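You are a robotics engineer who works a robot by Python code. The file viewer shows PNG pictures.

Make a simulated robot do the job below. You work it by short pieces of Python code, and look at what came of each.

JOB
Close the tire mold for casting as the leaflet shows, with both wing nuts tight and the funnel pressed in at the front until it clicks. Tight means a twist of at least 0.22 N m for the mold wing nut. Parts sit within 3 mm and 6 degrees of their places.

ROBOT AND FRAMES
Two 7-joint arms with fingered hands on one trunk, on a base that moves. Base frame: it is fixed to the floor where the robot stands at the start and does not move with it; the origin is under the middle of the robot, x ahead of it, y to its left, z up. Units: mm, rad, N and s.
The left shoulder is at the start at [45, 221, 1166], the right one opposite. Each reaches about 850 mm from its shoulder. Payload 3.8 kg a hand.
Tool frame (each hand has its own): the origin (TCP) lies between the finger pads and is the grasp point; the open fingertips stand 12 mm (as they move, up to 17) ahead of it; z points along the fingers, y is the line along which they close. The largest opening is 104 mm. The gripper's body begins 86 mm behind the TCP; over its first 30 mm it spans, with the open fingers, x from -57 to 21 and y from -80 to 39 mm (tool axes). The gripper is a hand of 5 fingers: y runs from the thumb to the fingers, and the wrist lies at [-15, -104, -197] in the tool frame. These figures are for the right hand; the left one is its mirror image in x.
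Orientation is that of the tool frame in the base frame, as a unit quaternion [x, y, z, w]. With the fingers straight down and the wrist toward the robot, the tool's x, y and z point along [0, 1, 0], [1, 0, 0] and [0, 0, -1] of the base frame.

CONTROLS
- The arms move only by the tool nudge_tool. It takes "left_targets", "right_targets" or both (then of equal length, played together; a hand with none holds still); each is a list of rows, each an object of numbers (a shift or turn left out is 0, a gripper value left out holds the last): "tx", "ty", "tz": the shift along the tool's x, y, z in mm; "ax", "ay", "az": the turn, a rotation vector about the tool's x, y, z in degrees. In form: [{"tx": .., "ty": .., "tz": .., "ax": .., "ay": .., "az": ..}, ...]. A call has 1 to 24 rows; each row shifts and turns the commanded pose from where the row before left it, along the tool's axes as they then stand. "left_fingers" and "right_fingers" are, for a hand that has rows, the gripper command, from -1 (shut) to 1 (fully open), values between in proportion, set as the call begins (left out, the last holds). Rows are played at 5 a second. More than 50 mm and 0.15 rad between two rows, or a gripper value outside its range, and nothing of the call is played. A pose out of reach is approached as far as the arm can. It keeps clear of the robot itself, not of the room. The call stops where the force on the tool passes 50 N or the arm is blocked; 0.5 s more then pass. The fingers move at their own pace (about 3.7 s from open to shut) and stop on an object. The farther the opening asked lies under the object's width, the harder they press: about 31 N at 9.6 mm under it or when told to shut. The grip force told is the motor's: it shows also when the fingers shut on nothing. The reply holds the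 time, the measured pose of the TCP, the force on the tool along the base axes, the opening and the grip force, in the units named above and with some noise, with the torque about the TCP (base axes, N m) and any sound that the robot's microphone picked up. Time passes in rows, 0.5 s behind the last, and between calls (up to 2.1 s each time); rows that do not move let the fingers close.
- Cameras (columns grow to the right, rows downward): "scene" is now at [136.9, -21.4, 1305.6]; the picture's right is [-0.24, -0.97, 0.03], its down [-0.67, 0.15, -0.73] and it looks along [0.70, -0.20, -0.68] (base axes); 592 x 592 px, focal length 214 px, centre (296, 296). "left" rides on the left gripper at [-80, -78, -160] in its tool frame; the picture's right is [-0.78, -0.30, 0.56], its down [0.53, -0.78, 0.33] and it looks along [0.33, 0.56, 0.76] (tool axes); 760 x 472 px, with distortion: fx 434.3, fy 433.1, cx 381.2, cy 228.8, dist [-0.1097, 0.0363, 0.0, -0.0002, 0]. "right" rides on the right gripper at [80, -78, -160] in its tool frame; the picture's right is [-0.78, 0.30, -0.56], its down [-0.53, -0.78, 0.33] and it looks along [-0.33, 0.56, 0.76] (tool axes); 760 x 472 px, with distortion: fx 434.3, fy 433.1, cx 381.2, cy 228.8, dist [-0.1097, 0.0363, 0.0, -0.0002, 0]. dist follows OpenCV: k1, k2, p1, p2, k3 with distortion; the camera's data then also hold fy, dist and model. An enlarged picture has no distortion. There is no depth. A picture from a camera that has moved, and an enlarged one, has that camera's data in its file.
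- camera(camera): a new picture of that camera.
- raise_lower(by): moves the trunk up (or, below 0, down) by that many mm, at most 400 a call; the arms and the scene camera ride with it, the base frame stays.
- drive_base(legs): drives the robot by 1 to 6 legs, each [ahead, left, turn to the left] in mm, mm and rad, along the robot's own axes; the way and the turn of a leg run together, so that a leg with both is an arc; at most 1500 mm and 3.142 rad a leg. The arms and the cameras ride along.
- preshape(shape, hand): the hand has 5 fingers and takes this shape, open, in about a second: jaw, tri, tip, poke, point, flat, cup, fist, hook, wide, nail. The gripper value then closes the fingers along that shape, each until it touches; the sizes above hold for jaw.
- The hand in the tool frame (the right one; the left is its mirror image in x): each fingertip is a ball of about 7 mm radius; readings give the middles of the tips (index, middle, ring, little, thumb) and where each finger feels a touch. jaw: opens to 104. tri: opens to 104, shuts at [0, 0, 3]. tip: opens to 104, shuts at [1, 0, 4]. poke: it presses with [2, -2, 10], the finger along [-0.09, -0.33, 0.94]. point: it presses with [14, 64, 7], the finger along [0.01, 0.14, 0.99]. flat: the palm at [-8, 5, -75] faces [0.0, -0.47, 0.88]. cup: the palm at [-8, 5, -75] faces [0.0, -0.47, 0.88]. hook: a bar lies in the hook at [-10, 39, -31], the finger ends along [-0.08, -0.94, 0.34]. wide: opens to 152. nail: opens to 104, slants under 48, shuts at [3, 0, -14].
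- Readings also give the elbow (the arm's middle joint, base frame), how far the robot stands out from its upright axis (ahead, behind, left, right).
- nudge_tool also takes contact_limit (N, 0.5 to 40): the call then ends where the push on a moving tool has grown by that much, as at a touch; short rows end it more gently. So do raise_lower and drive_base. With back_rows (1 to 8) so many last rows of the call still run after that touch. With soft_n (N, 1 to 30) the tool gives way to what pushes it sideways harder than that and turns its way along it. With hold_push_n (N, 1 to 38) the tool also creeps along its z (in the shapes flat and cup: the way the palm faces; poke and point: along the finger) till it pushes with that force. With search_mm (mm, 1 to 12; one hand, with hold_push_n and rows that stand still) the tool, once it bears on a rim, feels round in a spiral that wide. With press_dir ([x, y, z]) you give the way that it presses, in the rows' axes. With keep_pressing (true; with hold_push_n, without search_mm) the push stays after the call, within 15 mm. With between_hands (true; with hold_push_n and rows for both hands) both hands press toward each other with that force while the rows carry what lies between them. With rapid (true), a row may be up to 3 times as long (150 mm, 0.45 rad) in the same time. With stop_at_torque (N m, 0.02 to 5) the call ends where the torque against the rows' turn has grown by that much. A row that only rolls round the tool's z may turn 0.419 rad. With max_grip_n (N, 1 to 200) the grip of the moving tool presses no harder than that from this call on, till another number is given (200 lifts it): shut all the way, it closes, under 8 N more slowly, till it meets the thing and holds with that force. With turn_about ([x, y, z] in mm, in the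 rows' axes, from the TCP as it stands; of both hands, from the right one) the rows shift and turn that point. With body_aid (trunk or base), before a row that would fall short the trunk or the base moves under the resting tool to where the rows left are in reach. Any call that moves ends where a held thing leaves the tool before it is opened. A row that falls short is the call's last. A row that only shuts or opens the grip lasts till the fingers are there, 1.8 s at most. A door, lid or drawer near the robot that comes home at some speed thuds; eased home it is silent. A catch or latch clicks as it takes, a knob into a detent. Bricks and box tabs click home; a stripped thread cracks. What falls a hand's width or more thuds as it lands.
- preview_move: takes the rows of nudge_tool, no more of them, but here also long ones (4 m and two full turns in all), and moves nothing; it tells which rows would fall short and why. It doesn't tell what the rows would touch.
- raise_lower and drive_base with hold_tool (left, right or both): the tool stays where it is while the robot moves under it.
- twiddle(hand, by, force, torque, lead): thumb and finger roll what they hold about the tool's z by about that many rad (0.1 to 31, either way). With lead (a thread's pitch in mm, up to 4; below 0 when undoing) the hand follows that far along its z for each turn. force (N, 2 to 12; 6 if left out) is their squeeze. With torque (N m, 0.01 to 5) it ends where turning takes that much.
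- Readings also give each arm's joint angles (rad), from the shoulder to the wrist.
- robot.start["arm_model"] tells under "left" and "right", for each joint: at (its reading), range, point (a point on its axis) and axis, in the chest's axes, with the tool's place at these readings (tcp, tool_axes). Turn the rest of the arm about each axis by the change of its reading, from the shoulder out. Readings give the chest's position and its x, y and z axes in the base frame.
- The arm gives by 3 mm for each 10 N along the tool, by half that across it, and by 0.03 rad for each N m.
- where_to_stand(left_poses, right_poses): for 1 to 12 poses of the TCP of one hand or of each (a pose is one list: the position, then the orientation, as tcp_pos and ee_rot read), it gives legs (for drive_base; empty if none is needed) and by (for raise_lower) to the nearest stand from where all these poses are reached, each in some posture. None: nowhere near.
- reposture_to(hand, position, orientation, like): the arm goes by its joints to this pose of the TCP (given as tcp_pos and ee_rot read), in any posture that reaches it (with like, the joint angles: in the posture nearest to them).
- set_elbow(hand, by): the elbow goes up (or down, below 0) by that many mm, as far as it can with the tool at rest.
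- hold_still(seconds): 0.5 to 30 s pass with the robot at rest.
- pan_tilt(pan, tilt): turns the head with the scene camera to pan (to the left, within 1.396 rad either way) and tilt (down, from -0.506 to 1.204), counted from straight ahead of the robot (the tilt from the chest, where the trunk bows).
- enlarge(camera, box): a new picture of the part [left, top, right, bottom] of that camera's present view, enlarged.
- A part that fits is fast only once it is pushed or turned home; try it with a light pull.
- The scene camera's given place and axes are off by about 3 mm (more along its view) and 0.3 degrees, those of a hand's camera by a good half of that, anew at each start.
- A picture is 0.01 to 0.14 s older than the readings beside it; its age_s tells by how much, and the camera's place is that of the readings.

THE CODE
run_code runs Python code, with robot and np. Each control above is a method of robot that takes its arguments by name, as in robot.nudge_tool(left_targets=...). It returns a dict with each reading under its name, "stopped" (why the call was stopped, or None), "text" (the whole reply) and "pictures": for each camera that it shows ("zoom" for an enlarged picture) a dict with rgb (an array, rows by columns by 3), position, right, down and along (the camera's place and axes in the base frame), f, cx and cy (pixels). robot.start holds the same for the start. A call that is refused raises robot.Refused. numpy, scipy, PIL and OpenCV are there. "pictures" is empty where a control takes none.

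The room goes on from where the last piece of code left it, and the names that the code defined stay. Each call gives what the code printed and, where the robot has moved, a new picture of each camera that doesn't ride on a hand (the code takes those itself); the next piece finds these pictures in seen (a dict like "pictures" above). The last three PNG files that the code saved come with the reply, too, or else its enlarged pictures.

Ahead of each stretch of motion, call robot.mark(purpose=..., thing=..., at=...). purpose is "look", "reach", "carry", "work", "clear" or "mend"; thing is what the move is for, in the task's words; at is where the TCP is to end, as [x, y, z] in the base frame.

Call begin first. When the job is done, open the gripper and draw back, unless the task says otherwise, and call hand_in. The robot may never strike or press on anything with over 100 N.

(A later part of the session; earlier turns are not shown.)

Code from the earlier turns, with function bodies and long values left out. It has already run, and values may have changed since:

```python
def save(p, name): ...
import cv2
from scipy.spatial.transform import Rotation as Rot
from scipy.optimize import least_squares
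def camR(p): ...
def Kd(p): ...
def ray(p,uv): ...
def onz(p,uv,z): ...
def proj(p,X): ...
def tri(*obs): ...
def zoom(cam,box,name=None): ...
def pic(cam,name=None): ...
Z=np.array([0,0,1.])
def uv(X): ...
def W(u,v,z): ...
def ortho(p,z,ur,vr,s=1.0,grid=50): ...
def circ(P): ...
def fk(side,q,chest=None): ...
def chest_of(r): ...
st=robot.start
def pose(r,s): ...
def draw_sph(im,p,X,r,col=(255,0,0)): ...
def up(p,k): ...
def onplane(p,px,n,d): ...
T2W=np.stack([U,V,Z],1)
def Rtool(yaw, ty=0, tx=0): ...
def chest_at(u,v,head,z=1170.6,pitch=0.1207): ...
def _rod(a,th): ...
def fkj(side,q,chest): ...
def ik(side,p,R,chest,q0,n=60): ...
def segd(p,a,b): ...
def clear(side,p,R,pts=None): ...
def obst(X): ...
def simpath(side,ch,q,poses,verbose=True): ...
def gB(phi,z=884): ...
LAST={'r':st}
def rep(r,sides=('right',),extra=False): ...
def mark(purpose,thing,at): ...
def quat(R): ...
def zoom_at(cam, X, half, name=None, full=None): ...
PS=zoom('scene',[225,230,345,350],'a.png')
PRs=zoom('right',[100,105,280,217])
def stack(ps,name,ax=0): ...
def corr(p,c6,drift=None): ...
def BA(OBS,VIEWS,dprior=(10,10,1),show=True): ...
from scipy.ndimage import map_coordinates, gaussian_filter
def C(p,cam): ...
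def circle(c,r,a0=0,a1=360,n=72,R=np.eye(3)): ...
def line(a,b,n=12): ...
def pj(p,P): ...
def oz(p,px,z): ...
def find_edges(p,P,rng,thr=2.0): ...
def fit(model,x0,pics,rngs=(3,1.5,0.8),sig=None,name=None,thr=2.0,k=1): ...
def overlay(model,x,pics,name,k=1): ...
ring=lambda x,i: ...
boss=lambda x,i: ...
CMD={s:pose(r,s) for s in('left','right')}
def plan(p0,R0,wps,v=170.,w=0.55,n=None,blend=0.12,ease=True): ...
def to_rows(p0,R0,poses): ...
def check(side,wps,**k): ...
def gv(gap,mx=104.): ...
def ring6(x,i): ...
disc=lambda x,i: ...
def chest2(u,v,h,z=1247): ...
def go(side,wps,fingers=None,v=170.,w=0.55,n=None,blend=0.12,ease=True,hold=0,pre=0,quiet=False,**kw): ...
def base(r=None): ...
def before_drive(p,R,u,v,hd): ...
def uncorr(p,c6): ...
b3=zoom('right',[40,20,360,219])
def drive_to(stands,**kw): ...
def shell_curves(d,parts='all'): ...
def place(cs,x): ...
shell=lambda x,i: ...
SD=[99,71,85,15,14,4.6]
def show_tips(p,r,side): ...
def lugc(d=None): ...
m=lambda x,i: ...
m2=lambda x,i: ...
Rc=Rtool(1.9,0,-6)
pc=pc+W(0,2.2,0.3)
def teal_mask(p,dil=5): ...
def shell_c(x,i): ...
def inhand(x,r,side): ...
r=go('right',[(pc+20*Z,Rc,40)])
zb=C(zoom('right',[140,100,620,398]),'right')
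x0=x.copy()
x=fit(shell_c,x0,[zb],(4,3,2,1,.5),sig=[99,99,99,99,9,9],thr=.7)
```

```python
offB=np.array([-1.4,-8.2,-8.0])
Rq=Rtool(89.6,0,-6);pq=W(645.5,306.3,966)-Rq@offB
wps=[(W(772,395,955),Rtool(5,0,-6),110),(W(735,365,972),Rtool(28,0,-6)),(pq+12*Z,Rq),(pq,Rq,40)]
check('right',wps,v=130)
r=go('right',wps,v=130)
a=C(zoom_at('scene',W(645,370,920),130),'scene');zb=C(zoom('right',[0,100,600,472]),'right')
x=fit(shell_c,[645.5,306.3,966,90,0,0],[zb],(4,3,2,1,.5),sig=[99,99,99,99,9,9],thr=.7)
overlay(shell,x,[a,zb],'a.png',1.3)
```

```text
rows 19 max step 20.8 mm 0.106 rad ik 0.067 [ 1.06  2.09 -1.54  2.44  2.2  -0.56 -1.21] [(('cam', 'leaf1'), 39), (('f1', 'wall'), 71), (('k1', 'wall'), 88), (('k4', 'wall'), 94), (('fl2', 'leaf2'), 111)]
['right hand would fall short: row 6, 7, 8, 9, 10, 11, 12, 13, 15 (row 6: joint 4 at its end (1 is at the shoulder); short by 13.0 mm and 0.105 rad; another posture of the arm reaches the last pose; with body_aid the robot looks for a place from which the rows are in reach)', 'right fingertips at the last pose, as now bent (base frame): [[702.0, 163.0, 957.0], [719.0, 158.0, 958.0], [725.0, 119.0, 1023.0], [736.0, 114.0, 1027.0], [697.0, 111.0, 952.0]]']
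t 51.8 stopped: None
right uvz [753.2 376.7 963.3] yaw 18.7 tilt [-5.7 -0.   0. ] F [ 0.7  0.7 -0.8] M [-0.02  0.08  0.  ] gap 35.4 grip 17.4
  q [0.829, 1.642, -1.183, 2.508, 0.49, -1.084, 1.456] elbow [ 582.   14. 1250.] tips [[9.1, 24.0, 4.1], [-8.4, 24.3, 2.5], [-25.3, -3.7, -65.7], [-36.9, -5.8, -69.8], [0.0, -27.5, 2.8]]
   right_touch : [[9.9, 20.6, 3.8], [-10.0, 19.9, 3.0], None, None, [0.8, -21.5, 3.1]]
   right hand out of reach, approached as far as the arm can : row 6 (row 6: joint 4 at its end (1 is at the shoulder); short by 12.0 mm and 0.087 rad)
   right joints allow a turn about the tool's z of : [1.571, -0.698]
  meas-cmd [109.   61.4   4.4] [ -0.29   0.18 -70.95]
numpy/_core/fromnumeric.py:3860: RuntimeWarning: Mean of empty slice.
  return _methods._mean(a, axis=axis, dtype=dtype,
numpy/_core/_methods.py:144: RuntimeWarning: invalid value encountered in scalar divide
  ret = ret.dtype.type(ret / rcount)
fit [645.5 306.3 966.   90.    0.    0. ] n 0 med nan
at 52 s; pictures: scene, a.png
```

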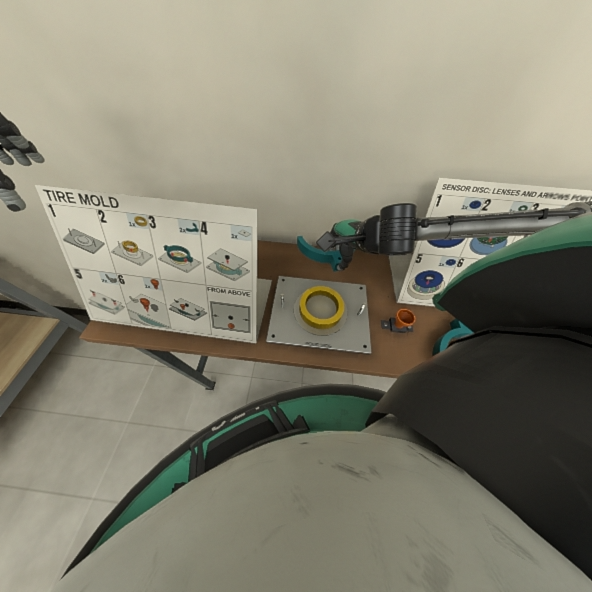

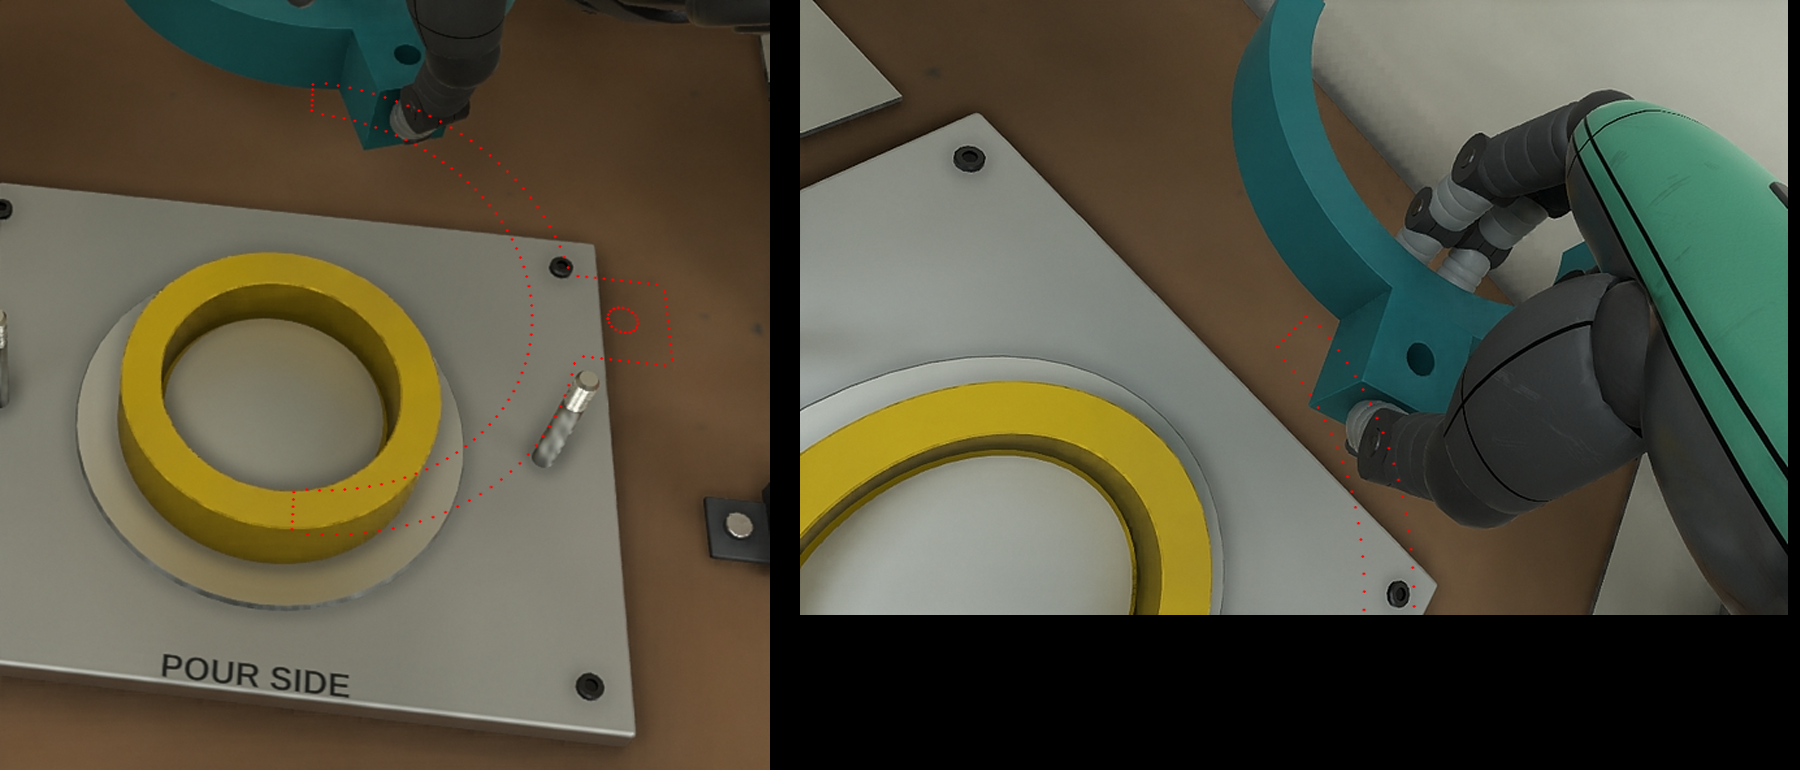

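```python
CMD['right']=pose(r,'right');qc=np.array(r['right_joint angles'])
def check(side,wps,**k):
    p0,R0=CMD[side];ps=plan(p0,R0,wps,**k);r=LAST['r'];q=np.array(r[side+'_joint angles']);ch=chest_of(r);worst=[];we=0
    for p,R in ps:
        q,e,pts=ik(side,p,R,ch,q);worst+=clear(side,p,R,pts);we=max(we,e)
    rows=to_rows(p0,R0,ps);seenk={}
    for d,a,b in sorted(worst):seenk.setdefault((a,b),d)
    print('rows',len(rows),'max step %.1f mm %.3f rad'%(max(np.linalg.norm([x['tx'],x['ty'],x['tz']]) for x in rows),np.radians(max(np.linalg.norm([x['ax'],x['ay'],x['az']]) for x in rows))),'ik %.3f'%we,q,list(seenk.items())[:4])
    if len(rows)>24: rows=to_rows(p0,R0,[ps[int(i)] for i in np.linspace(0,len(ps)-1,24)])
    pv=robot.preview_move(**{side+'_targets':rows});tx=[l for l in pv['text'].split('\n') if l.split(':')[0] not in st];print(tx[0])
    return 'every row is in reach' in pv['text'] and min(seenk.values())>5
for bs in [(180,381,32),(185,410,24),(200,405,26)]:
    print(bs);c2=chest2(*bs);print(uv(fkj('right',qc,c2)[0]))
    simpath('right',c2,qc,[('pl up',pq,Rq),('pl',pq-58*Z,Rq),('up',W(646,313,960),Rq),('Aup',W(638,48,950),Rtool(1,0,4)),('A',W(638,48,886),Rtool(1,0,4)),('Aup',W(638,70,975),Rtool(5,0,4)),('pl up',W(646,498,970),Rtool(90,0,4)),('pl',W(646,498,900),Rtool(90,0,4))])
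```

```text
(180, 381, 32)
[653.67 325.98 965.5 ]
   pl up 0.001 [ 0.7   1.75 -1.05  2.12  2.18 -0.62 -1.03] elbow [ 469.  -45. 1276.] (111, 'fl2', 'leaf2') [(111, 'fl2', 'leaf2'), (118, 'fl', 'leaf2'), (119, 'palm', 'leaf2')]
   pl 0.000 [ 0.64  1.65 -1.12  2.04  2.14 -0.53 -1.12] elbow [ 485.  -37. 1249.] (87, 'fl2', 'leaf2') [(87, 'fl2', 'leaf2'), (92, 'fl', 'leaf2'), (97, 'th', 'leaf2')]
   up 0.000 [ 0.7   1.75 -1.05  2.12  2.19 -0.62 -1.04] elbow [ 469.  -45. 1277.] (90, 'fl2', 'leaf2') [(109, 'fl2', 'leaf2'), (116, 'fl', 'leaf2'), (117, 'palm', 'leaf2')]
   Aup 0.000 [ 0.16  2.46 -1.25  2.33  2.68  0.24 -0.35] elbow [ 416.   24. 1456.] (63, 'f1', 'leaf2') [(63, 'f1', 'leaf2'), (93, 'f4', 'leaf2'), (93, 'k1', 'leaf2')]
   A 0.001 [ 0.04  2.24 -1.22  2.23  2.69  0.39 -0.4 ] elbow [ 459.    3. 1406.] (33, 'f1', 'leaf2') [(33, 'f1', 'leaf2'), (63, 'f4', 'leaf2'), (63, 'k1', 'leaf2')]
   Aup 0.001 [ 0.19  2.55 -1.2   2.38  2.68  0.17 -0.37] elbow [ 399.   35. 1472.] (39, 'f1', 'leaf2') [(75, 'f1', 'leaf2'), (102, 'f4', 'leaf2'), (104, 'k4', 'leaf2')]
   pl up 0.000 [-0.79  2.52  0.41  1.92  2.53 -0.29 -0.69] elbow [ 573.  174. 1388.] (6, 'f1', 'leaf1') [(6, 'f1', 'leaf1'), (6, 'k1', 'leaf1'), (10, 'palm', 'leaf1')]
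   pl 0.000 [-1.    2.54  0.43  1.84  2.5  -0.17 -0.74] elbow [ 594.  194. 1346.] (5, 'k1', 'leaf1') [(18, 'k1', 'leaf1'), (22, 'palm', 'leaf1'), (38, 'f1', 'leaf1')]
(185, 410, 24)
[646.41 289.59 965.5 ]
   pl up 0.001 [ 0.74  1.57 -1.    2.04  2.07 -0.77 -1.01] elbow [ 441.  -39. 1237.] (105, 'f4', 'leaf2') [(111, 'fl2', 'leaf2'), (118, 'fl', 'leaf2'), (119, 'palm', 'leaf2')]
   pl 0.000 [ 0.67  1.49 -1.06  1.96  2.04 -0.68 -1.09] elbow [ 452.  -31. 1214.] (87, 'fl2', 'leaf2') [(87, 'fl2', 'leaf2'), (92, 'fl', 'leaf2'), (97, 'th', 'leaf2')]
   up 0.000 [ 0.74  1.57 -0.99  2.03  2.08 -0.77 -1.02] elbow [ 441.  -39. 1238.] (90, 'fl2', 'leaf2') [(109, 'fl2', 'leaf2'), (116, 'fl', 'leaf2'), (117, 'palm', 'leaf2')]
   Aup 0.001 [-0.07  2.47 -1.    2.24  2.38  0.24  0.01] elbow [ 418.   50. 1456.] (63, 'f1', 'leaf2') [(63, 'f1', 'leaf2'), (93, 'f4', 'leaf2'), (93, 'k1', 'leaf2')]
   A 0.001 [-0.32  2.32 -0.9   2.15  2.47  0.4  -0.07] elbow [ 467.   41. 1409.] (33, 'f1', 'leaf2') [(33, 'f1', 'leaf2'), (63, 'f4', 'leaf2'), (63, 'k1', 'leaf2')]
   Aup 0.000 [ 0.01  2.53 -0.98  2.29  2.34  0.16  0.01] elbow [ 397.   55. 1471.] (39, 'f1', 'leaf2') [(75, 'f1', 'leaf2'), (102, 'f4', 'leaf2'), (104, 'k4', 'leaf2')]
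   pl up 0.001 [-0.97  2.45  0.68  1.87  2.21 -0.44 -0.52] elbow [ 563.  147. 1350.] (6, 'f1', 'leaf1') [(6, 'f1', 'leaf1'), (6, 'k1', 'leaf1'), (10, 'palm', 'leaf1')]
   pl 0.000 [-1.13  2.52  0.64  1.79  2.21 -0.3  -0.58] elbow [ 578.  171. 1318.] (5, 'k1', 'leaf1') [(18, 'k1', 'leaf1'), (22, 'palm', 'leaf1'), (38, 'f1', 'leaf1')]
(200, 405, 26)
[665.33 300.77 965.5 ]
   pl up 0.002 [ 0.7   1.67 -1.01  2.12  2.11 -0.69 -1.02] elbow [ 457.  -43. 1259.] (99, 'f4', 'leaf2') [(111, 'fl2', 'leaf2'), (118, 'fl', 'leaf2'), (119, 'palm', 'leaf2')]
   pl 0.000 [ 0.63  1.57 -1.08  2.04  2.07 -0.6  -1.1 ] elbow [ 470.  -36. 1233.] (87, 'fl2', 'leaf2') [(87, 'fl2', 'leaf2'), (92, 'fl', 'leaf2'), (97, 'th', 'leaf2')]
   up 0.000 [ 0.7   1.67 -1.01  2.12  2.12 -0.69 -1.03] elbow [ 456.  -44. 1259.] (90, 'fl2', 'leaf2') [(109, 'fl2', 'leaf2'), (116, 'fl', 'leaf2'), (117, 'palm', 'leaf2')]
   Aup 0.001 [ 0.09  2.45 -1.14  2.3   2.56  0.23 -0.26] elbow [ 414.   32. 1455.] (63, 'f1', 'leaf2') [(63, 'f1', 'leaf2'), (93, 'f4', 'leaf2'), (93, 'k1', 'leaf2')]
   A 0.001 [-0.09  2.25 -1.08  2.21  2.6   0.38 -0.32] elbow [ 459.   13. 1407.] (33, 'f1', 'leaf2') [(33, 'f1', 'leaf2'), (63, 'f4', 'leaf2'), (63, 'k1', 'leaf2')]
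   Aup 0.000 [ 0.14  2.53 -1.1   2.36  2.54  0.16 -0.26] elbow [ 396.   43. 1471.] (39, 'f1', 'leaf2') [(75, 'f1', 'leaf2'), (102, 'f4', 'leaf2'), (104, 'k4', 'leaf2')]
   pl up 0.000 [-0.84  2.53  0.51  1.95  2.39 -0.32 -0.6 ] elbow [ 575.  167. 1381.] (6, 'f1', 'leaf1') [(6, 'f1', 'leaf1'), (6, 'k1', 'leaf1'), (10, 'palm', 'leaf1')]
   pl 0.001 [-1.05  2.55  0.54  1.87  2.23 -0.21 -0.54] elbow [ 596.  182. 1335.] (5, 'k1', 'leaf1') [(18, 'k1', 'leaf1'), (22, 'palm', 'leaf1'), (38, 'f1', 'leaf1')]
at 52 s; pictures: none, as the robot has not moved
```

```python
r=drive_to([(183,392,29)])
CMD['right']=pose(r,'right');CMD['left']=pose(r,'left')
wps=[(pq+9*Z,Rq),(pq,Rq,30)]
if check('right',wps,v=130):
    r=go('right',wps,v=130)
    a=C(zoom_at('scene',W(645,370,920),130),'scene');zb=C(zoom('right',[0,100,600,472]),'right')
    x=fit(shell_c,[645.5,306.3,966,90,0,0],[zb],(4,3,2,1,.5),sig=[99,99,99,99,9,9],thr=.7)
    overlay(shell,x,[a,zb],'a.png',1.3)
```

```text
legs [[-102.34   14.41   -0.05]]
t 53.6 stopped: None
left uvz [ 537.3  773.6 1200.4] yaw 29.0 tilt [ 0.1 -0.1 -0. ] F [-0.1 -0.7 -0.4] M [-0.02  0.01 -0.02] gap 103.6 grip 0.0
  q [1.171, 0.564, -0.531, 1.963, 0.787, -2.011, 0.724] elbow [ 240.  839. 1153.] tips [[-6.0, 58.8, 2.9], [11.0, 59.2, 3.5], [27.6, 59.6, 0.2], [43.1, 56.9, -19.3], [0.8, -58.8, 1.8]]
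right uvz [655.4 314.6 963.4] yaw 15.7 tilt [-5.8 -0.1  0. ] F [ 0.1 -0.2 -0.7] M [-0.02  0.05  0.04] gap 34.7 grip 17.8
  q [0.827, 1.642, -1.183, 2.51, 0.489, -1.086, 1.457] elbow [ 467.  -37. 1248.] tips [[9.1, 24.0, 4.1], [-8.7, 24.5, 3.4], [-25.3, -3.7, -65.7], [-36.9, -5.8, -69.8], [0.0, -27.5, 2.8]]
   right_touch : [[9.9, 20.7, 3.3], [-9.2, 19.5, 4.0], None, None, [0.6, -21.7, 3.9]]
base [280.0, 331.5, 0.244] chest [ 173.03  387.38 1246.4 ] [[0.9691, 0.2408, -0.0539], [-0.2411, 0.9705, 0.0001], [0.0523, 0.0129, 0.9985]] [-318.0, 139.0]
base uv [184.66 392.67   0.  ] 28.98017020119208
rows 15 max step 4.1 mm 0.105 rad ik 0.014 [ 0.73  1.71 -1.04  2.11  2.15 -0.67 -1.04] [(('fl2', 'leaf2'), 111), (('f4', 'leaf2'), 112), (('k4', 'leaf2'), 117), (('fl', 'leaf2'), 118)]
every row is in reach
t 56.9 stopped: None
right uvz [644.  314.9 958.3] yaw 89.6 tilt [-6.5  0.1 -0. ] F [-0.1 -0.4 -1.6] M [-0.03  0.01  0.  ] gap 35.0 grip 17.9
  q [0.71, 1.705, -1.031, 2.105, 2.162, -0.663, -1.044] elbow [ 457.  -41. 1266.] tips [[7.8, 25.1, 3.7], [-9.1, 24.0, 4.4], [-25.3, -3.7, -65.7], [-36.9, -5.8, -69.8], [1.7, -26.7, 3.1]]
   right_touch : [[8.9, 21.8, 4.7], [-9.7, 20.1, 3.2], None, None, [1.2, -23.0, 3.3]]
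   right joints allow a turn about the tool's z of : [0.349, -2.793]
  meas-cmd [-0.1 -0.4 -0.6] [ 0.47  0.06 -0.03]
fit [642.17 306.13 965.43  88.48   0.43   0.69] n 146 med 0.08
at 57 s; pictures: scene, a.png
```

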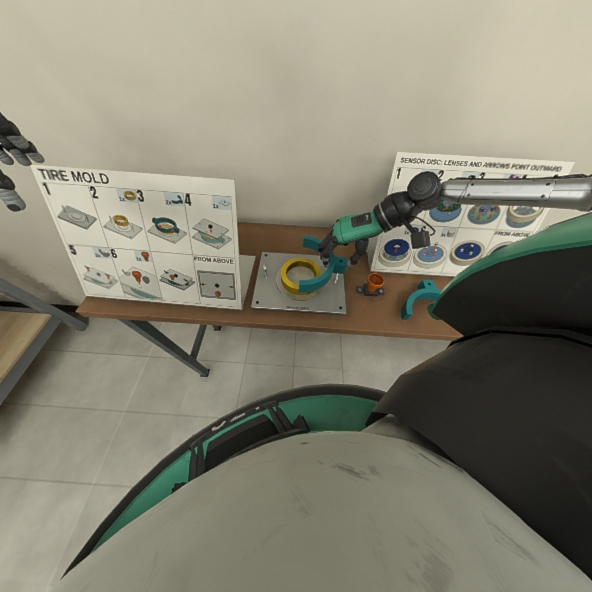

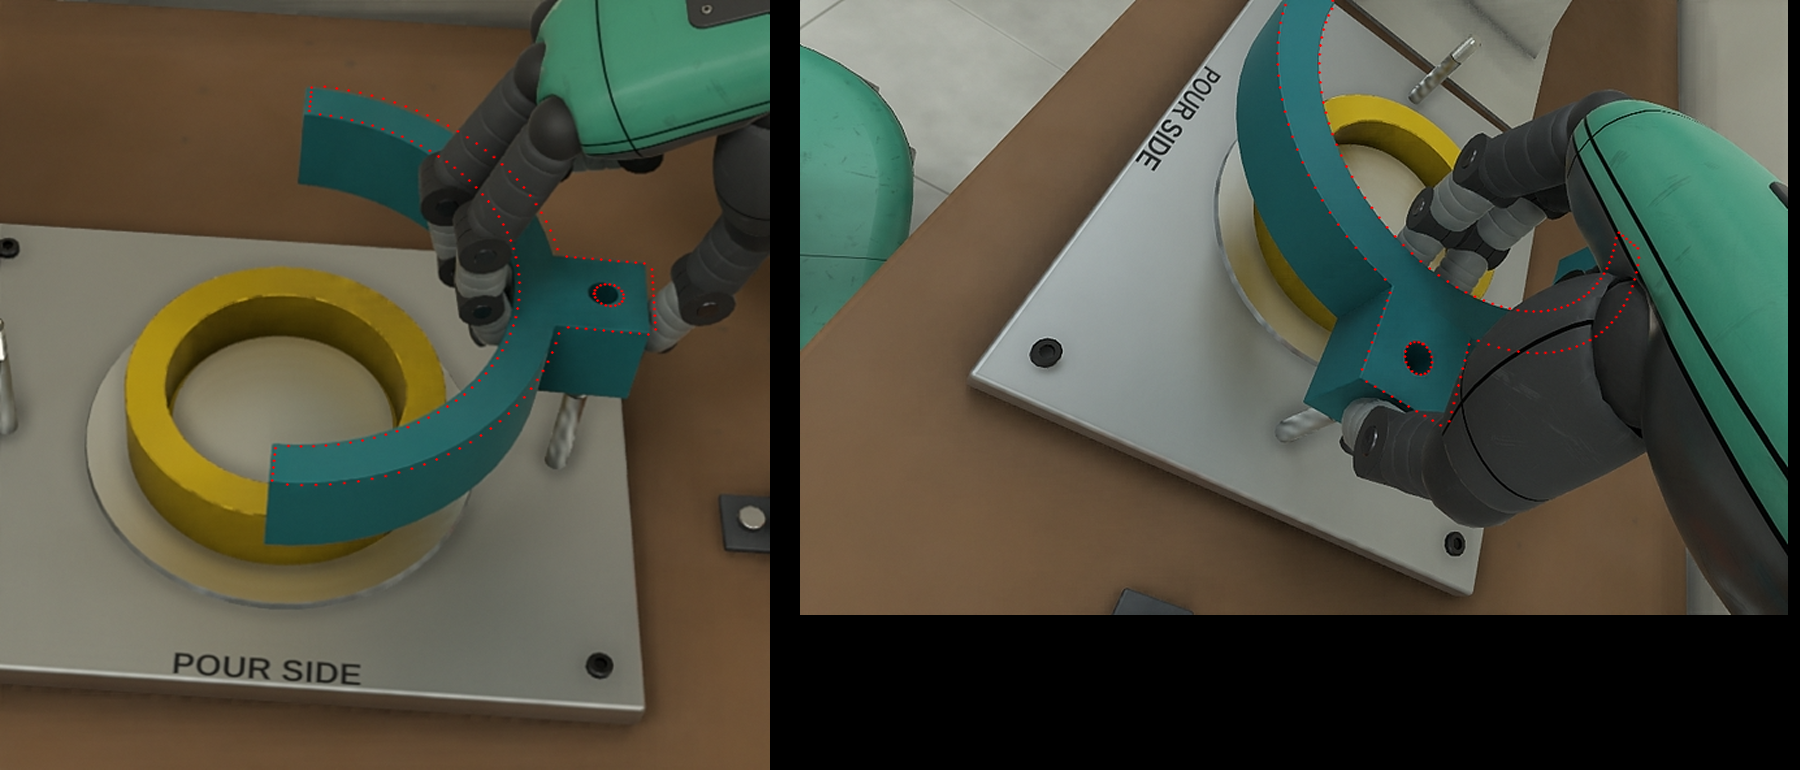

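```python
def blob(p,X,rad=4.3):
    c=pj(p,X)[0];d=(W(*X)-p['position'])@p['along'];k=p['f']/d;h=int(rad*k*1.5+4*k);H,Wd=p['rgb'].shape[:2]
    if not(d>0 and 0<c[0]<Wd and 0<c[1]<H):return None
    x0,y0=max(int(c[0])-h,0),max(int(c[1])-h,0);g=p['rgb'][y0:int(c[1])+h,x0:int(c[0])+h,0].astype(float)
    th=(np.percentile(g,75)+np.percentile(g,4))/2;m=(gaussian_filter(g,.6)<th).astype(np.uint8)
    from scipy.ndimage import binary_fill_holes
    m=binary_fill_holes(m).astype(np.uint8);n,lab,stt,cen=cv2.connectedComponentsWithStats(m);best=None
    for i in range(1,n):
        xx,yy,w,hh,ar=stt[i]
        if xx==0 or yy==0 or xx+w==m.shape[1] or yy+hh==m.shape[0]:continue
        if 0.45<ar/(np.pi*(rad*k)**2)<2.2:best=cen[i]+[x0+.5,y0+.5]
    return best
cPS=C(PS,'scene')
for su in(-1,1):
    for sv in(-1,1):
        print(oz(cPS,blob(cPS,[646+85.3*su,405+110*sv,875]),875))
fit(ring,[646,405,875.5,69.3,38.8],[cPS],(2,1,.6),sig=[9,9,1e-3,9,9])
print(oz(cPS,(455.5,262),929),oz(cPS,(61,313.5),929))
def cyl_sil(p,c,r,z0,z1,n=12):
    o=uv(p['position']);d=np.array(c[:2])-o[:2];d/=np.linalg.norm(d);nn=np.array([-d[1],d[0]])
    return [line([*(np.array(c[:2])+s*r*nn),z0],[*(np.array(c[:2])+s*r*nn),z1],n) for s in(-1,1)]
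for pics in ([C(PRs,'right')],[C(b3,'right')],[cPS]):
    fit(lambda x,i:cyl_sil(pics[i],x,x[2],880,912),[645.5,504,4],pics,(2,1,.5),sig=[2,2,9])
```

```text
[561.35 295.06 875.  ]
[560.59 514.74 875.  ]
[731.05 295.79 875.  ]
[730.48 515.5  875.  ]
fit [646.69 405.12 875.5   69.76  41.01] n 119 med 0.08
[646.21 306.33 929.  ] [645.68 503.84 929.  ]
fit [646.23 504.02   4.05] n 24 med 0.02
fit [645.81 504.07   3.8 ] n 24 med 0.02
fit [645.46 504.14   2.53] n 24 med 0.18
at 57 s; pictures: none, as the robot has not moved
```

```python
MC=np.array([645.9,405.2,873.5]);MY=0.2;MR=Rot.from_euler('z',MY,degrees=True).as_matrix()
def M(a,b,z=0): return MC+MR@np.array([a,b,z],float)
SCR=[M(85*su,110*sv,1.5) for su in(-1,1) for sv in(-1,1)]
def locate(p,ring=True,disc=True,studs=((-99,3,25),(99,3,35)),extra=(),screws=(0,1,2,3),rngs=(3,1.5,.8,.5),rot=0.2):
    p=dict(p);x=np.zeros(6);B=[(SCR[i],blob(p,SCR[i])) for i in screws];B=[b for b in B if b[1] is not None]
    def curves(q):
        cs=list(extra)
        if ring:cs+=[circle(M(0,0,32),55),circle(M(0,0,32),41)]
        if disc:cs+=[circle(M(0,0,2),69.5)]
        for b,z0,z1 in studs:cs+=cyl_sil(q,M(0,b),4,MC[2]+z0,MC[2]+z1)
        return cs
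    cs=curves(p);wts=[1]*len(extra)+([0.35,0.35] if ring else [])+([0.5] if disc else [])+[1]*(2*len(studs))
    for rng in (None,)+tuple(rngs):
        q=corr(p,x)
        E=[find_edges(q,P,rng,1.5) for P in cs] if rng else []
        if '_g' in q:p['_g']=q['_g']
        def f(x):
            q=corr(p,x);res=[np.zeros(1)]
            for P,w,(e,n,ok,kk) in zip(cs,wts,E):
                r=(((pj(q,P)-e)*n).sum(1)/kk)[ok];c=rng/3;res.append(w*np.sign(r)*c*np.sqrt(np.log1p((r/c)**2))/0.5)
            for X,px in B:res.append((pj(q,X)[0]-px)*((W(*X)-q['position'])@q['along'])/q['f']/0.15)
            return np.r_[np.concatenate(res),x/np.array([4,4,4,rot,rot,rot])]
        s=least_squares(f,x);x=s.x
    print('locate',x,'screws',(s.fun[-6-2*len(B):-6]*.15).round(2));q=corr(p,x);q['_cs']=cs;return q
la=locate(a);lb=locate(zb)
def shell_s(x,i):
    D,Ri,Ro,w,e,rh=SD;xj=D-np.sqrt(Ro**2-w**2)
    return place([circle([D,0,0],Ri,93,180,30),circle([D,0,0],Ro,93,168,28),circle([D,0,0],Ri,230,267,12),circle([D,0,0],Ro,230,267,12),line([D,Ri,0],[D,Ro,0],6),line([D,-Ri,0],[D,-Ro,0],6),line([-e,w,0],[xj,w,0],10),line([-e,-w,0],[xj,-w,0],10),line([-e,-w,0],[-e,w,0],10),circle([0,0,0],rh,n=20),line([-e,w,-32],[xj,w,-32],10),circle([D,0,-32],Ro,93,150,14),line([D,Ro,0],[D,Ro,-32],6),line([D,-Ri,0],[D,-Ri,-32],6)],x)
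both=lambda x,i:[shell_s,shell_c][i](x,i)
xa=fit(shell_s,x,[la],(4,3,2,1,.5),sig=[99,99,99,99,9,9],thr=.7)
xb=fit(shell_c,x,[lb],(4,3,2,1,.5),sig=[99,99,99,99,9,9],thr=.7)
xj=fit(both,xb,[la,lb],(3,2,1,.5),sig=[99,99,99,99,9,9],thr=.7)
overlay(lambda x,i:both(x,i)+[la,lb][i]['_cs'],xj,[la,lb],'a.png',1.4)
print('hole bottom',place([np.array([[0,0,-32.]])],xj)[0][0],'stud',M(0,-99,56))
```

```text
locate [ 0.11 -0.24  0.18 -0.03 -0.   -0.12] screws [-0.   -0.04]
locate [ 0.77 -1.28  2.14  0.1   0.01 -0.06] screws [-0.02  0.01 -0.   -0.06]
fit [645.04 307.52 962.77  88.89   0.48   1.02] n 180 med 0.07
fit [642.75 308.9  965.05  88.59   0.51   0.69] n 145 med 0.08
fit [642.21 308.22 965.92  88.57   0.11   1.31] n 324 med 0.11
hole bottom [641.48 308.29 933.93] stud [646.25 306.2  929.5 ]
at 57 s; pictures: a.png
```

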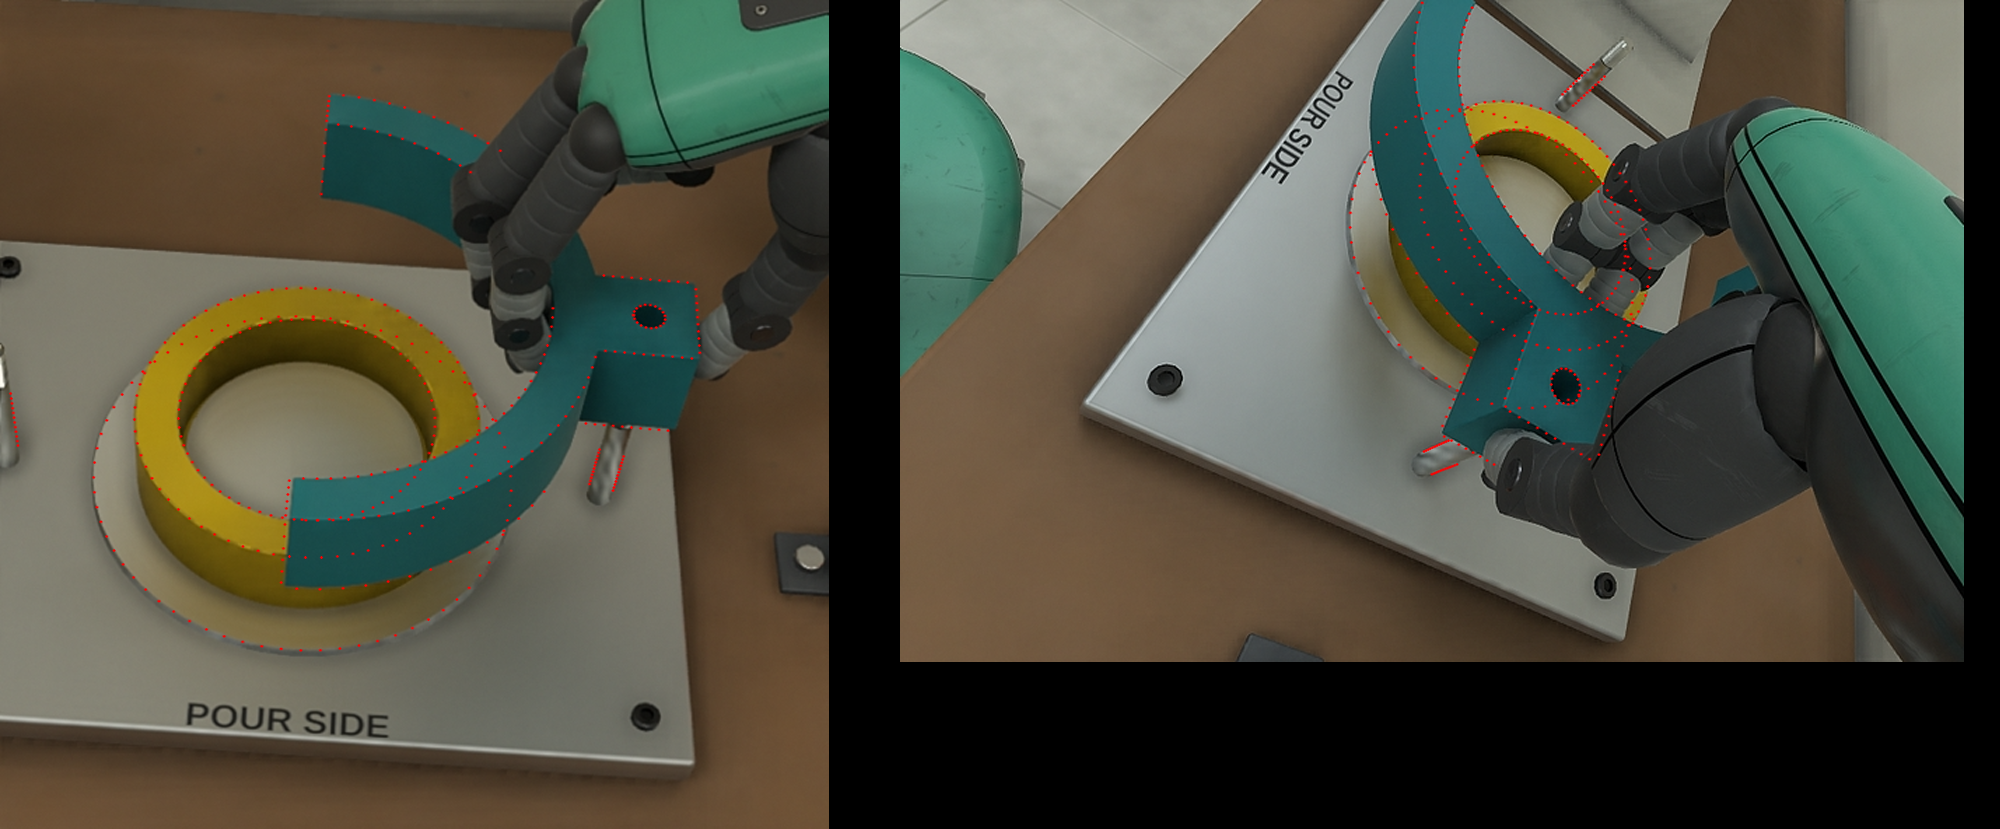

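```python
def Rx_(x): return T2W@Rot.from_rotvec(np.radians([x[4],x[5],0])).as_matrix()@Rot.from_euler('z',x[3],degrees=True).as_matrix()
def correct(side,xnow,xgoal):
    dR=Rx_(xgoal)@Rx_(xnow).T;p,R=CMD[side];return W(*xgoal[:3])+dR@(p-W(*xnow[:3])),dR@R
xg=[646.25,306.2,963.3,90.2,0,0]
p1,R1_=correct('right',[642.4,308.3,965.7,88.6,0.3,1.0],xg)
r=go('right',[(p1,R1_,15)])
def measB(x,st=((-99,3,25),(99,3,35))):
    global la,lb
    a=C(zoom_at('scene',W(645,390,915),135),'scene');zb=C(zoom('right',[0,100,600,472]),'right')
    la=locate(a,studs=st);lb=locate(zb,studs=st)
    xb=fit(shell_c,x,[lb],(4,3,2,1,.5),sig=[99,99,99,99,9,9],thr=.7)
    xj=fit(both,xb,[la,lb],(3,2,1,.5),sig=[99,99,99,99,9,9],thr=.7)
    overlay(both,xj,[la,lb],'a.png',1.3);print('hole bottom',place([np.array([[0,0,-32.]])],xj)[0][0]);return xj
xj=measB(xg)
```

```text
t 57.8 stopped: None
right uvz [648.5 313.6 956.8] yaw 91.0 tilt [-5.9 -1.   0.1] F [ 0.5  0.1 -1.5] M [-0.03  0.    0.02] gap 35.0 grip 18.9
  q [0.71, 1.696, -1.028, 2.093, 2.154, -0.675, -1.07] elbow [ 458.  -44. 1261.] tips [[7.8, 25.1, 3.7], [-9.1, 24.0, 4.4], [-25.3, -3.7, -65.7], [-36.9, -5.8, -69.8], [1.7, -26.7, 3.1]]
   right_touch : [[9.5, 21.0, 4.5], [-9.9, 20.7, 3.0], None, None, [0.5, -23.5, 2.5]]
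   right joints allow a turn about the tool's z of : [0.349, -2.793]
  meas-cmd [0.6 0.4 0.3] [ 0.19  0.   -0.29]
locate [ 0.04  0.03 -0.42  0.02 -0.01 -0.01] screws [ 0.   -0.03  0.01 -0.02]
locate [ 0.76 -0.25  0.81  0.07  0.02 -0.02] screws [-0.03  0.01  0.   -0.06]
fit [646.66 307.34 963.41  89.56   0.13  -0.51] n 147 med 0.07
fit [645.94 306.36 964.54  89.39  -0.11  -0.02] n 325 med 0.11
hole bottom [645.96 306.3  932.54]
at 58 s; pictures: scene, a.png
```

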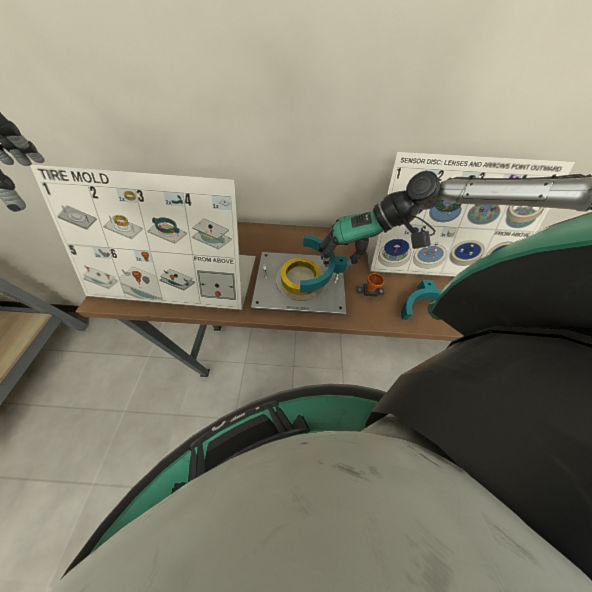

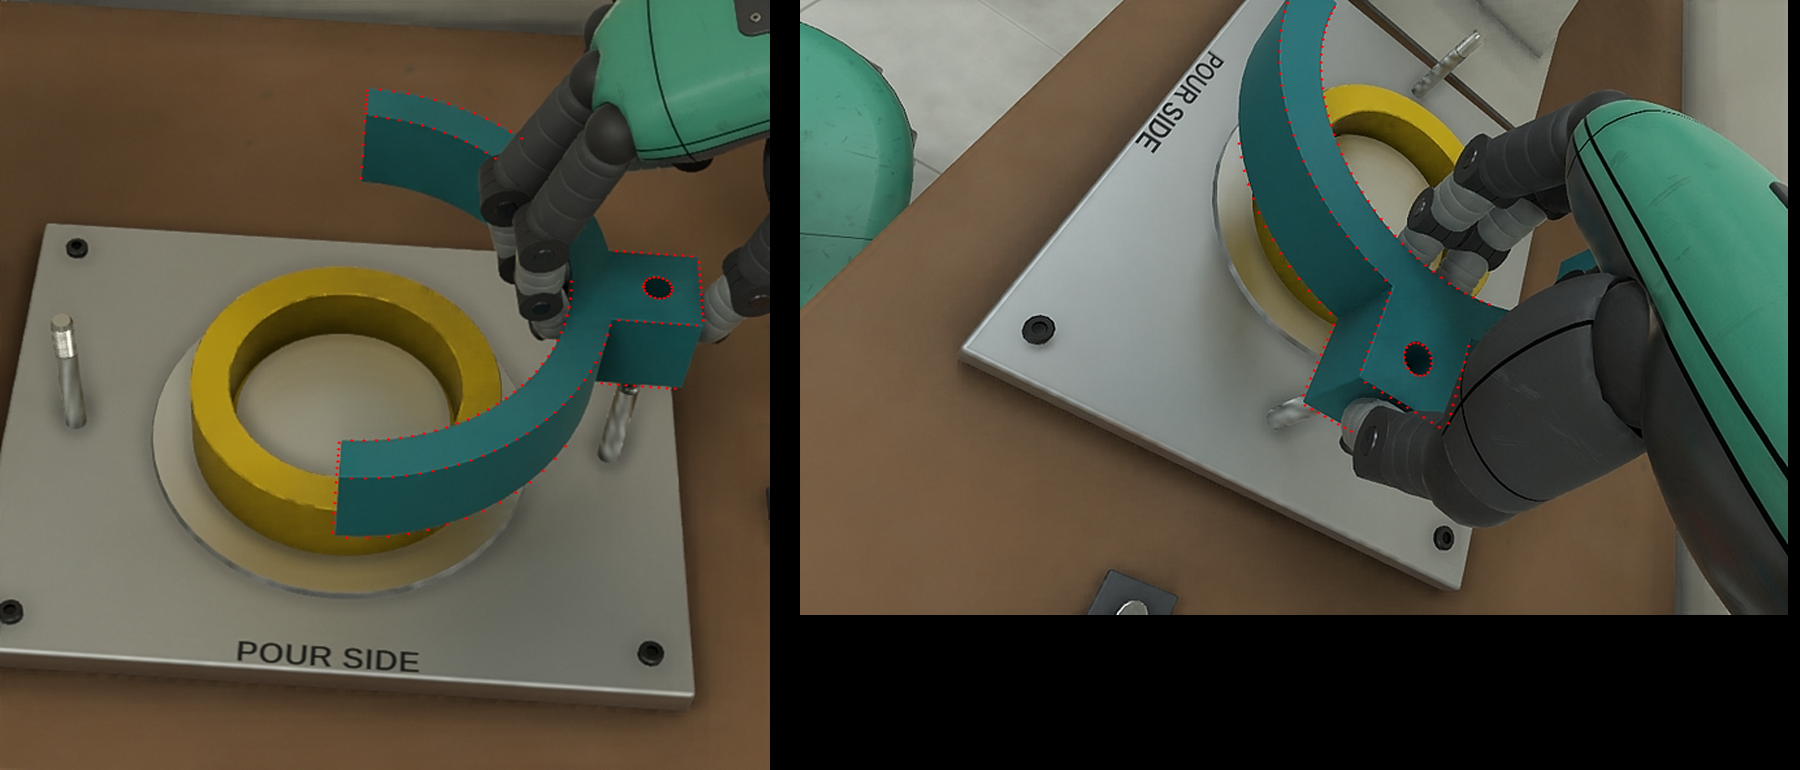

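```python
xn=[646.2,306.5,964.3,89.45,0,-0.1]
pa,Ra=correct('right',xn,[646.25,306.3,956,89.7,0,0]);pb,Rb=correct('right',xn,[646.25,306.3,913,90.2,0,0])
r=go('right',[(pa,Ra,10),(pb,Rb,24)],contact_limit=5)
xj=measB([646.25,306.2,r['right_tcp_pos'][2]+7.5,90.2,0,0],st=((99,3,35),))
```

```text
t 60.2 stopped: stopped in row 9 (right hand): the force on the tool changed by as much as was asked; the commanded pose now lies on the row's line, as far along as the tool got
right uvz [648.2 312.4 939.2] yaw 91.6 tilt [-5.9 -0.9  0. ] F [-0.7  0.1 -0.3] M [-0.07 -0.02  0.03] gap 34.7 grip 17.7
  q [0.688, 1.663, -1.049, 2.066, 2.14, -0.656, -1.1] elbow [ 463.  -40. 1256.] tips [[9.2, 24.6, 4.5], [-9.1, 24.0, 4.4], [-25.3, -3.7, -65.7], [-36.9, -5.8, -69.8], [1.6, -26.4, 2.6]]
   right_touch : [[10.0, 21.0, 3.7], [-10.4, 20.4, 4.6], None, None, [1.0, -22.8, 3.5]]
   right joints allow a turn about the tool's z of : [0.349, -2.793]
   stopped in row 9 (right hand) : the force on the tool changed by as much as was asked; the commanded pose now lies on the row's line, as far along as the tool got
  meas-cmd [ 0.3 -0.6  0.1] [ 0.17 -0.01 -0.06]
locate [-0.01 -0.06 -0.38  0.02 -0.01 -0.01] screws [ 0.01 -0.03  0.01 -0.02]
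locate [ 0.66 -2.13  1.22  0.05  0.   -0.02] screws [0.01 0.  ]
fit [646.97 307.2  945.89  91.81  -0.26  -0.4 ] n 147 med 0.08
fit [646.67 306.8  946.27  91.96  -0.28   0.23] n 324 med 0.12
hole bottom [646.54 306.64 914.27]
at 60 s; pictures: scene, a.png
```

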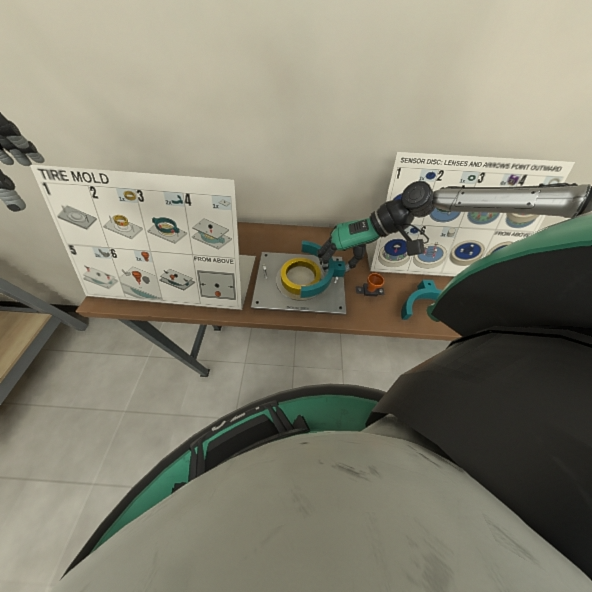

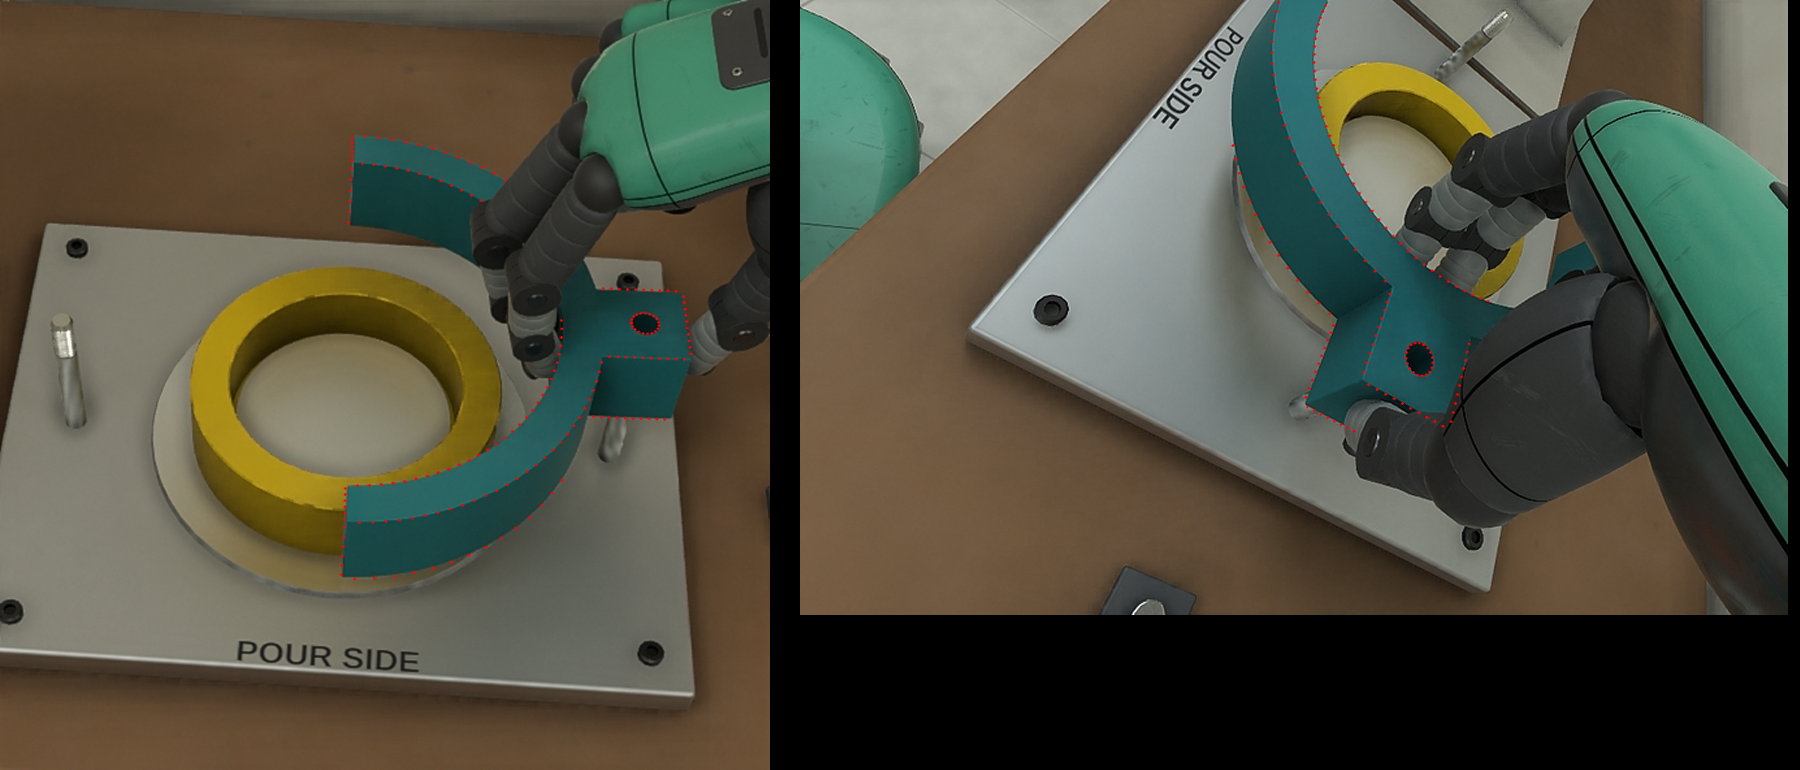

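```python
xn=[646.7,306.8,946.3,91.9,-0.2,0]
pa,Ra=correct('right',xn,[646.2,306.5,940,91.3,0,0]);pb,Rb=correct('right',xn,[646.2,306.5,914,90.6,0,0])
r=go('right',[(pa,Ra,10),(pb,Rb,16)],contact_limit=8)
xj=measB([646.25,306.2,r['right_tcp_pos'][2]+7.5,90.2,0,0],st=((99,3,35),))
```

```text
t 61.6 stopped: stopped in row 4 (right hand): the force on the tool changed by as much as was asked; the commanded pose now lies on the row's line, as far along as the tool got
right uvz [647.8 313.  937.9] yaw 91.2 tilt [-5.7 -0.9  0. ] F [-0.6 -0.9 -1.6] M [-0.04 -0.   -0.01] gap 34.7 grip 17.7
  q [0.684, 1.663, -1.049, 2.068, 2.133, -0.646, -1.091] elbow [ 466.  -40. 1257.] tips [[9.2, 24.6, 4.5], [-9.1, 24.0, 4.4], [-25.3, -3.7, -65.7], [-36.9, -5.8, -69.8], [1.6, -26.4, 2.6]]
   right_touch : [[9.4, 20.2, 3.9], [-10.0, 20.1, 3.0], None, None, [1.0, -22.7, 2.5]]
   right joints allow a turn about the tool's z of : [0.349, -2.793]
   stopped in row 4 (right hand) : the force on the tool changed by as much as was asked; the commanded pose now lies on the row's line, as far along as the tool got
  meas-cmd [-0.1  0.1  0.1] [-0.09 -0.03 -0.29]
locate [-0.36 -0.19 -0.47  0.    0.03 -0.02] screws [ 0.01 -0.03  0.03 -0.02]
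locate [ 1.85 -1.74  1.9   0.05  0.01 -0.02] screws [0.01 0.  ]
fit [647.04 307.48 943.69  90.87  -0.03  -0.34] n 147 med 0.07
fit [646.61 306.92 944.38  90.79  -0.39   0.05] n 323 med 0.11
hole bottom [646.58 306.7  912.38]
at 62 s; pictures: scene, a.png
```

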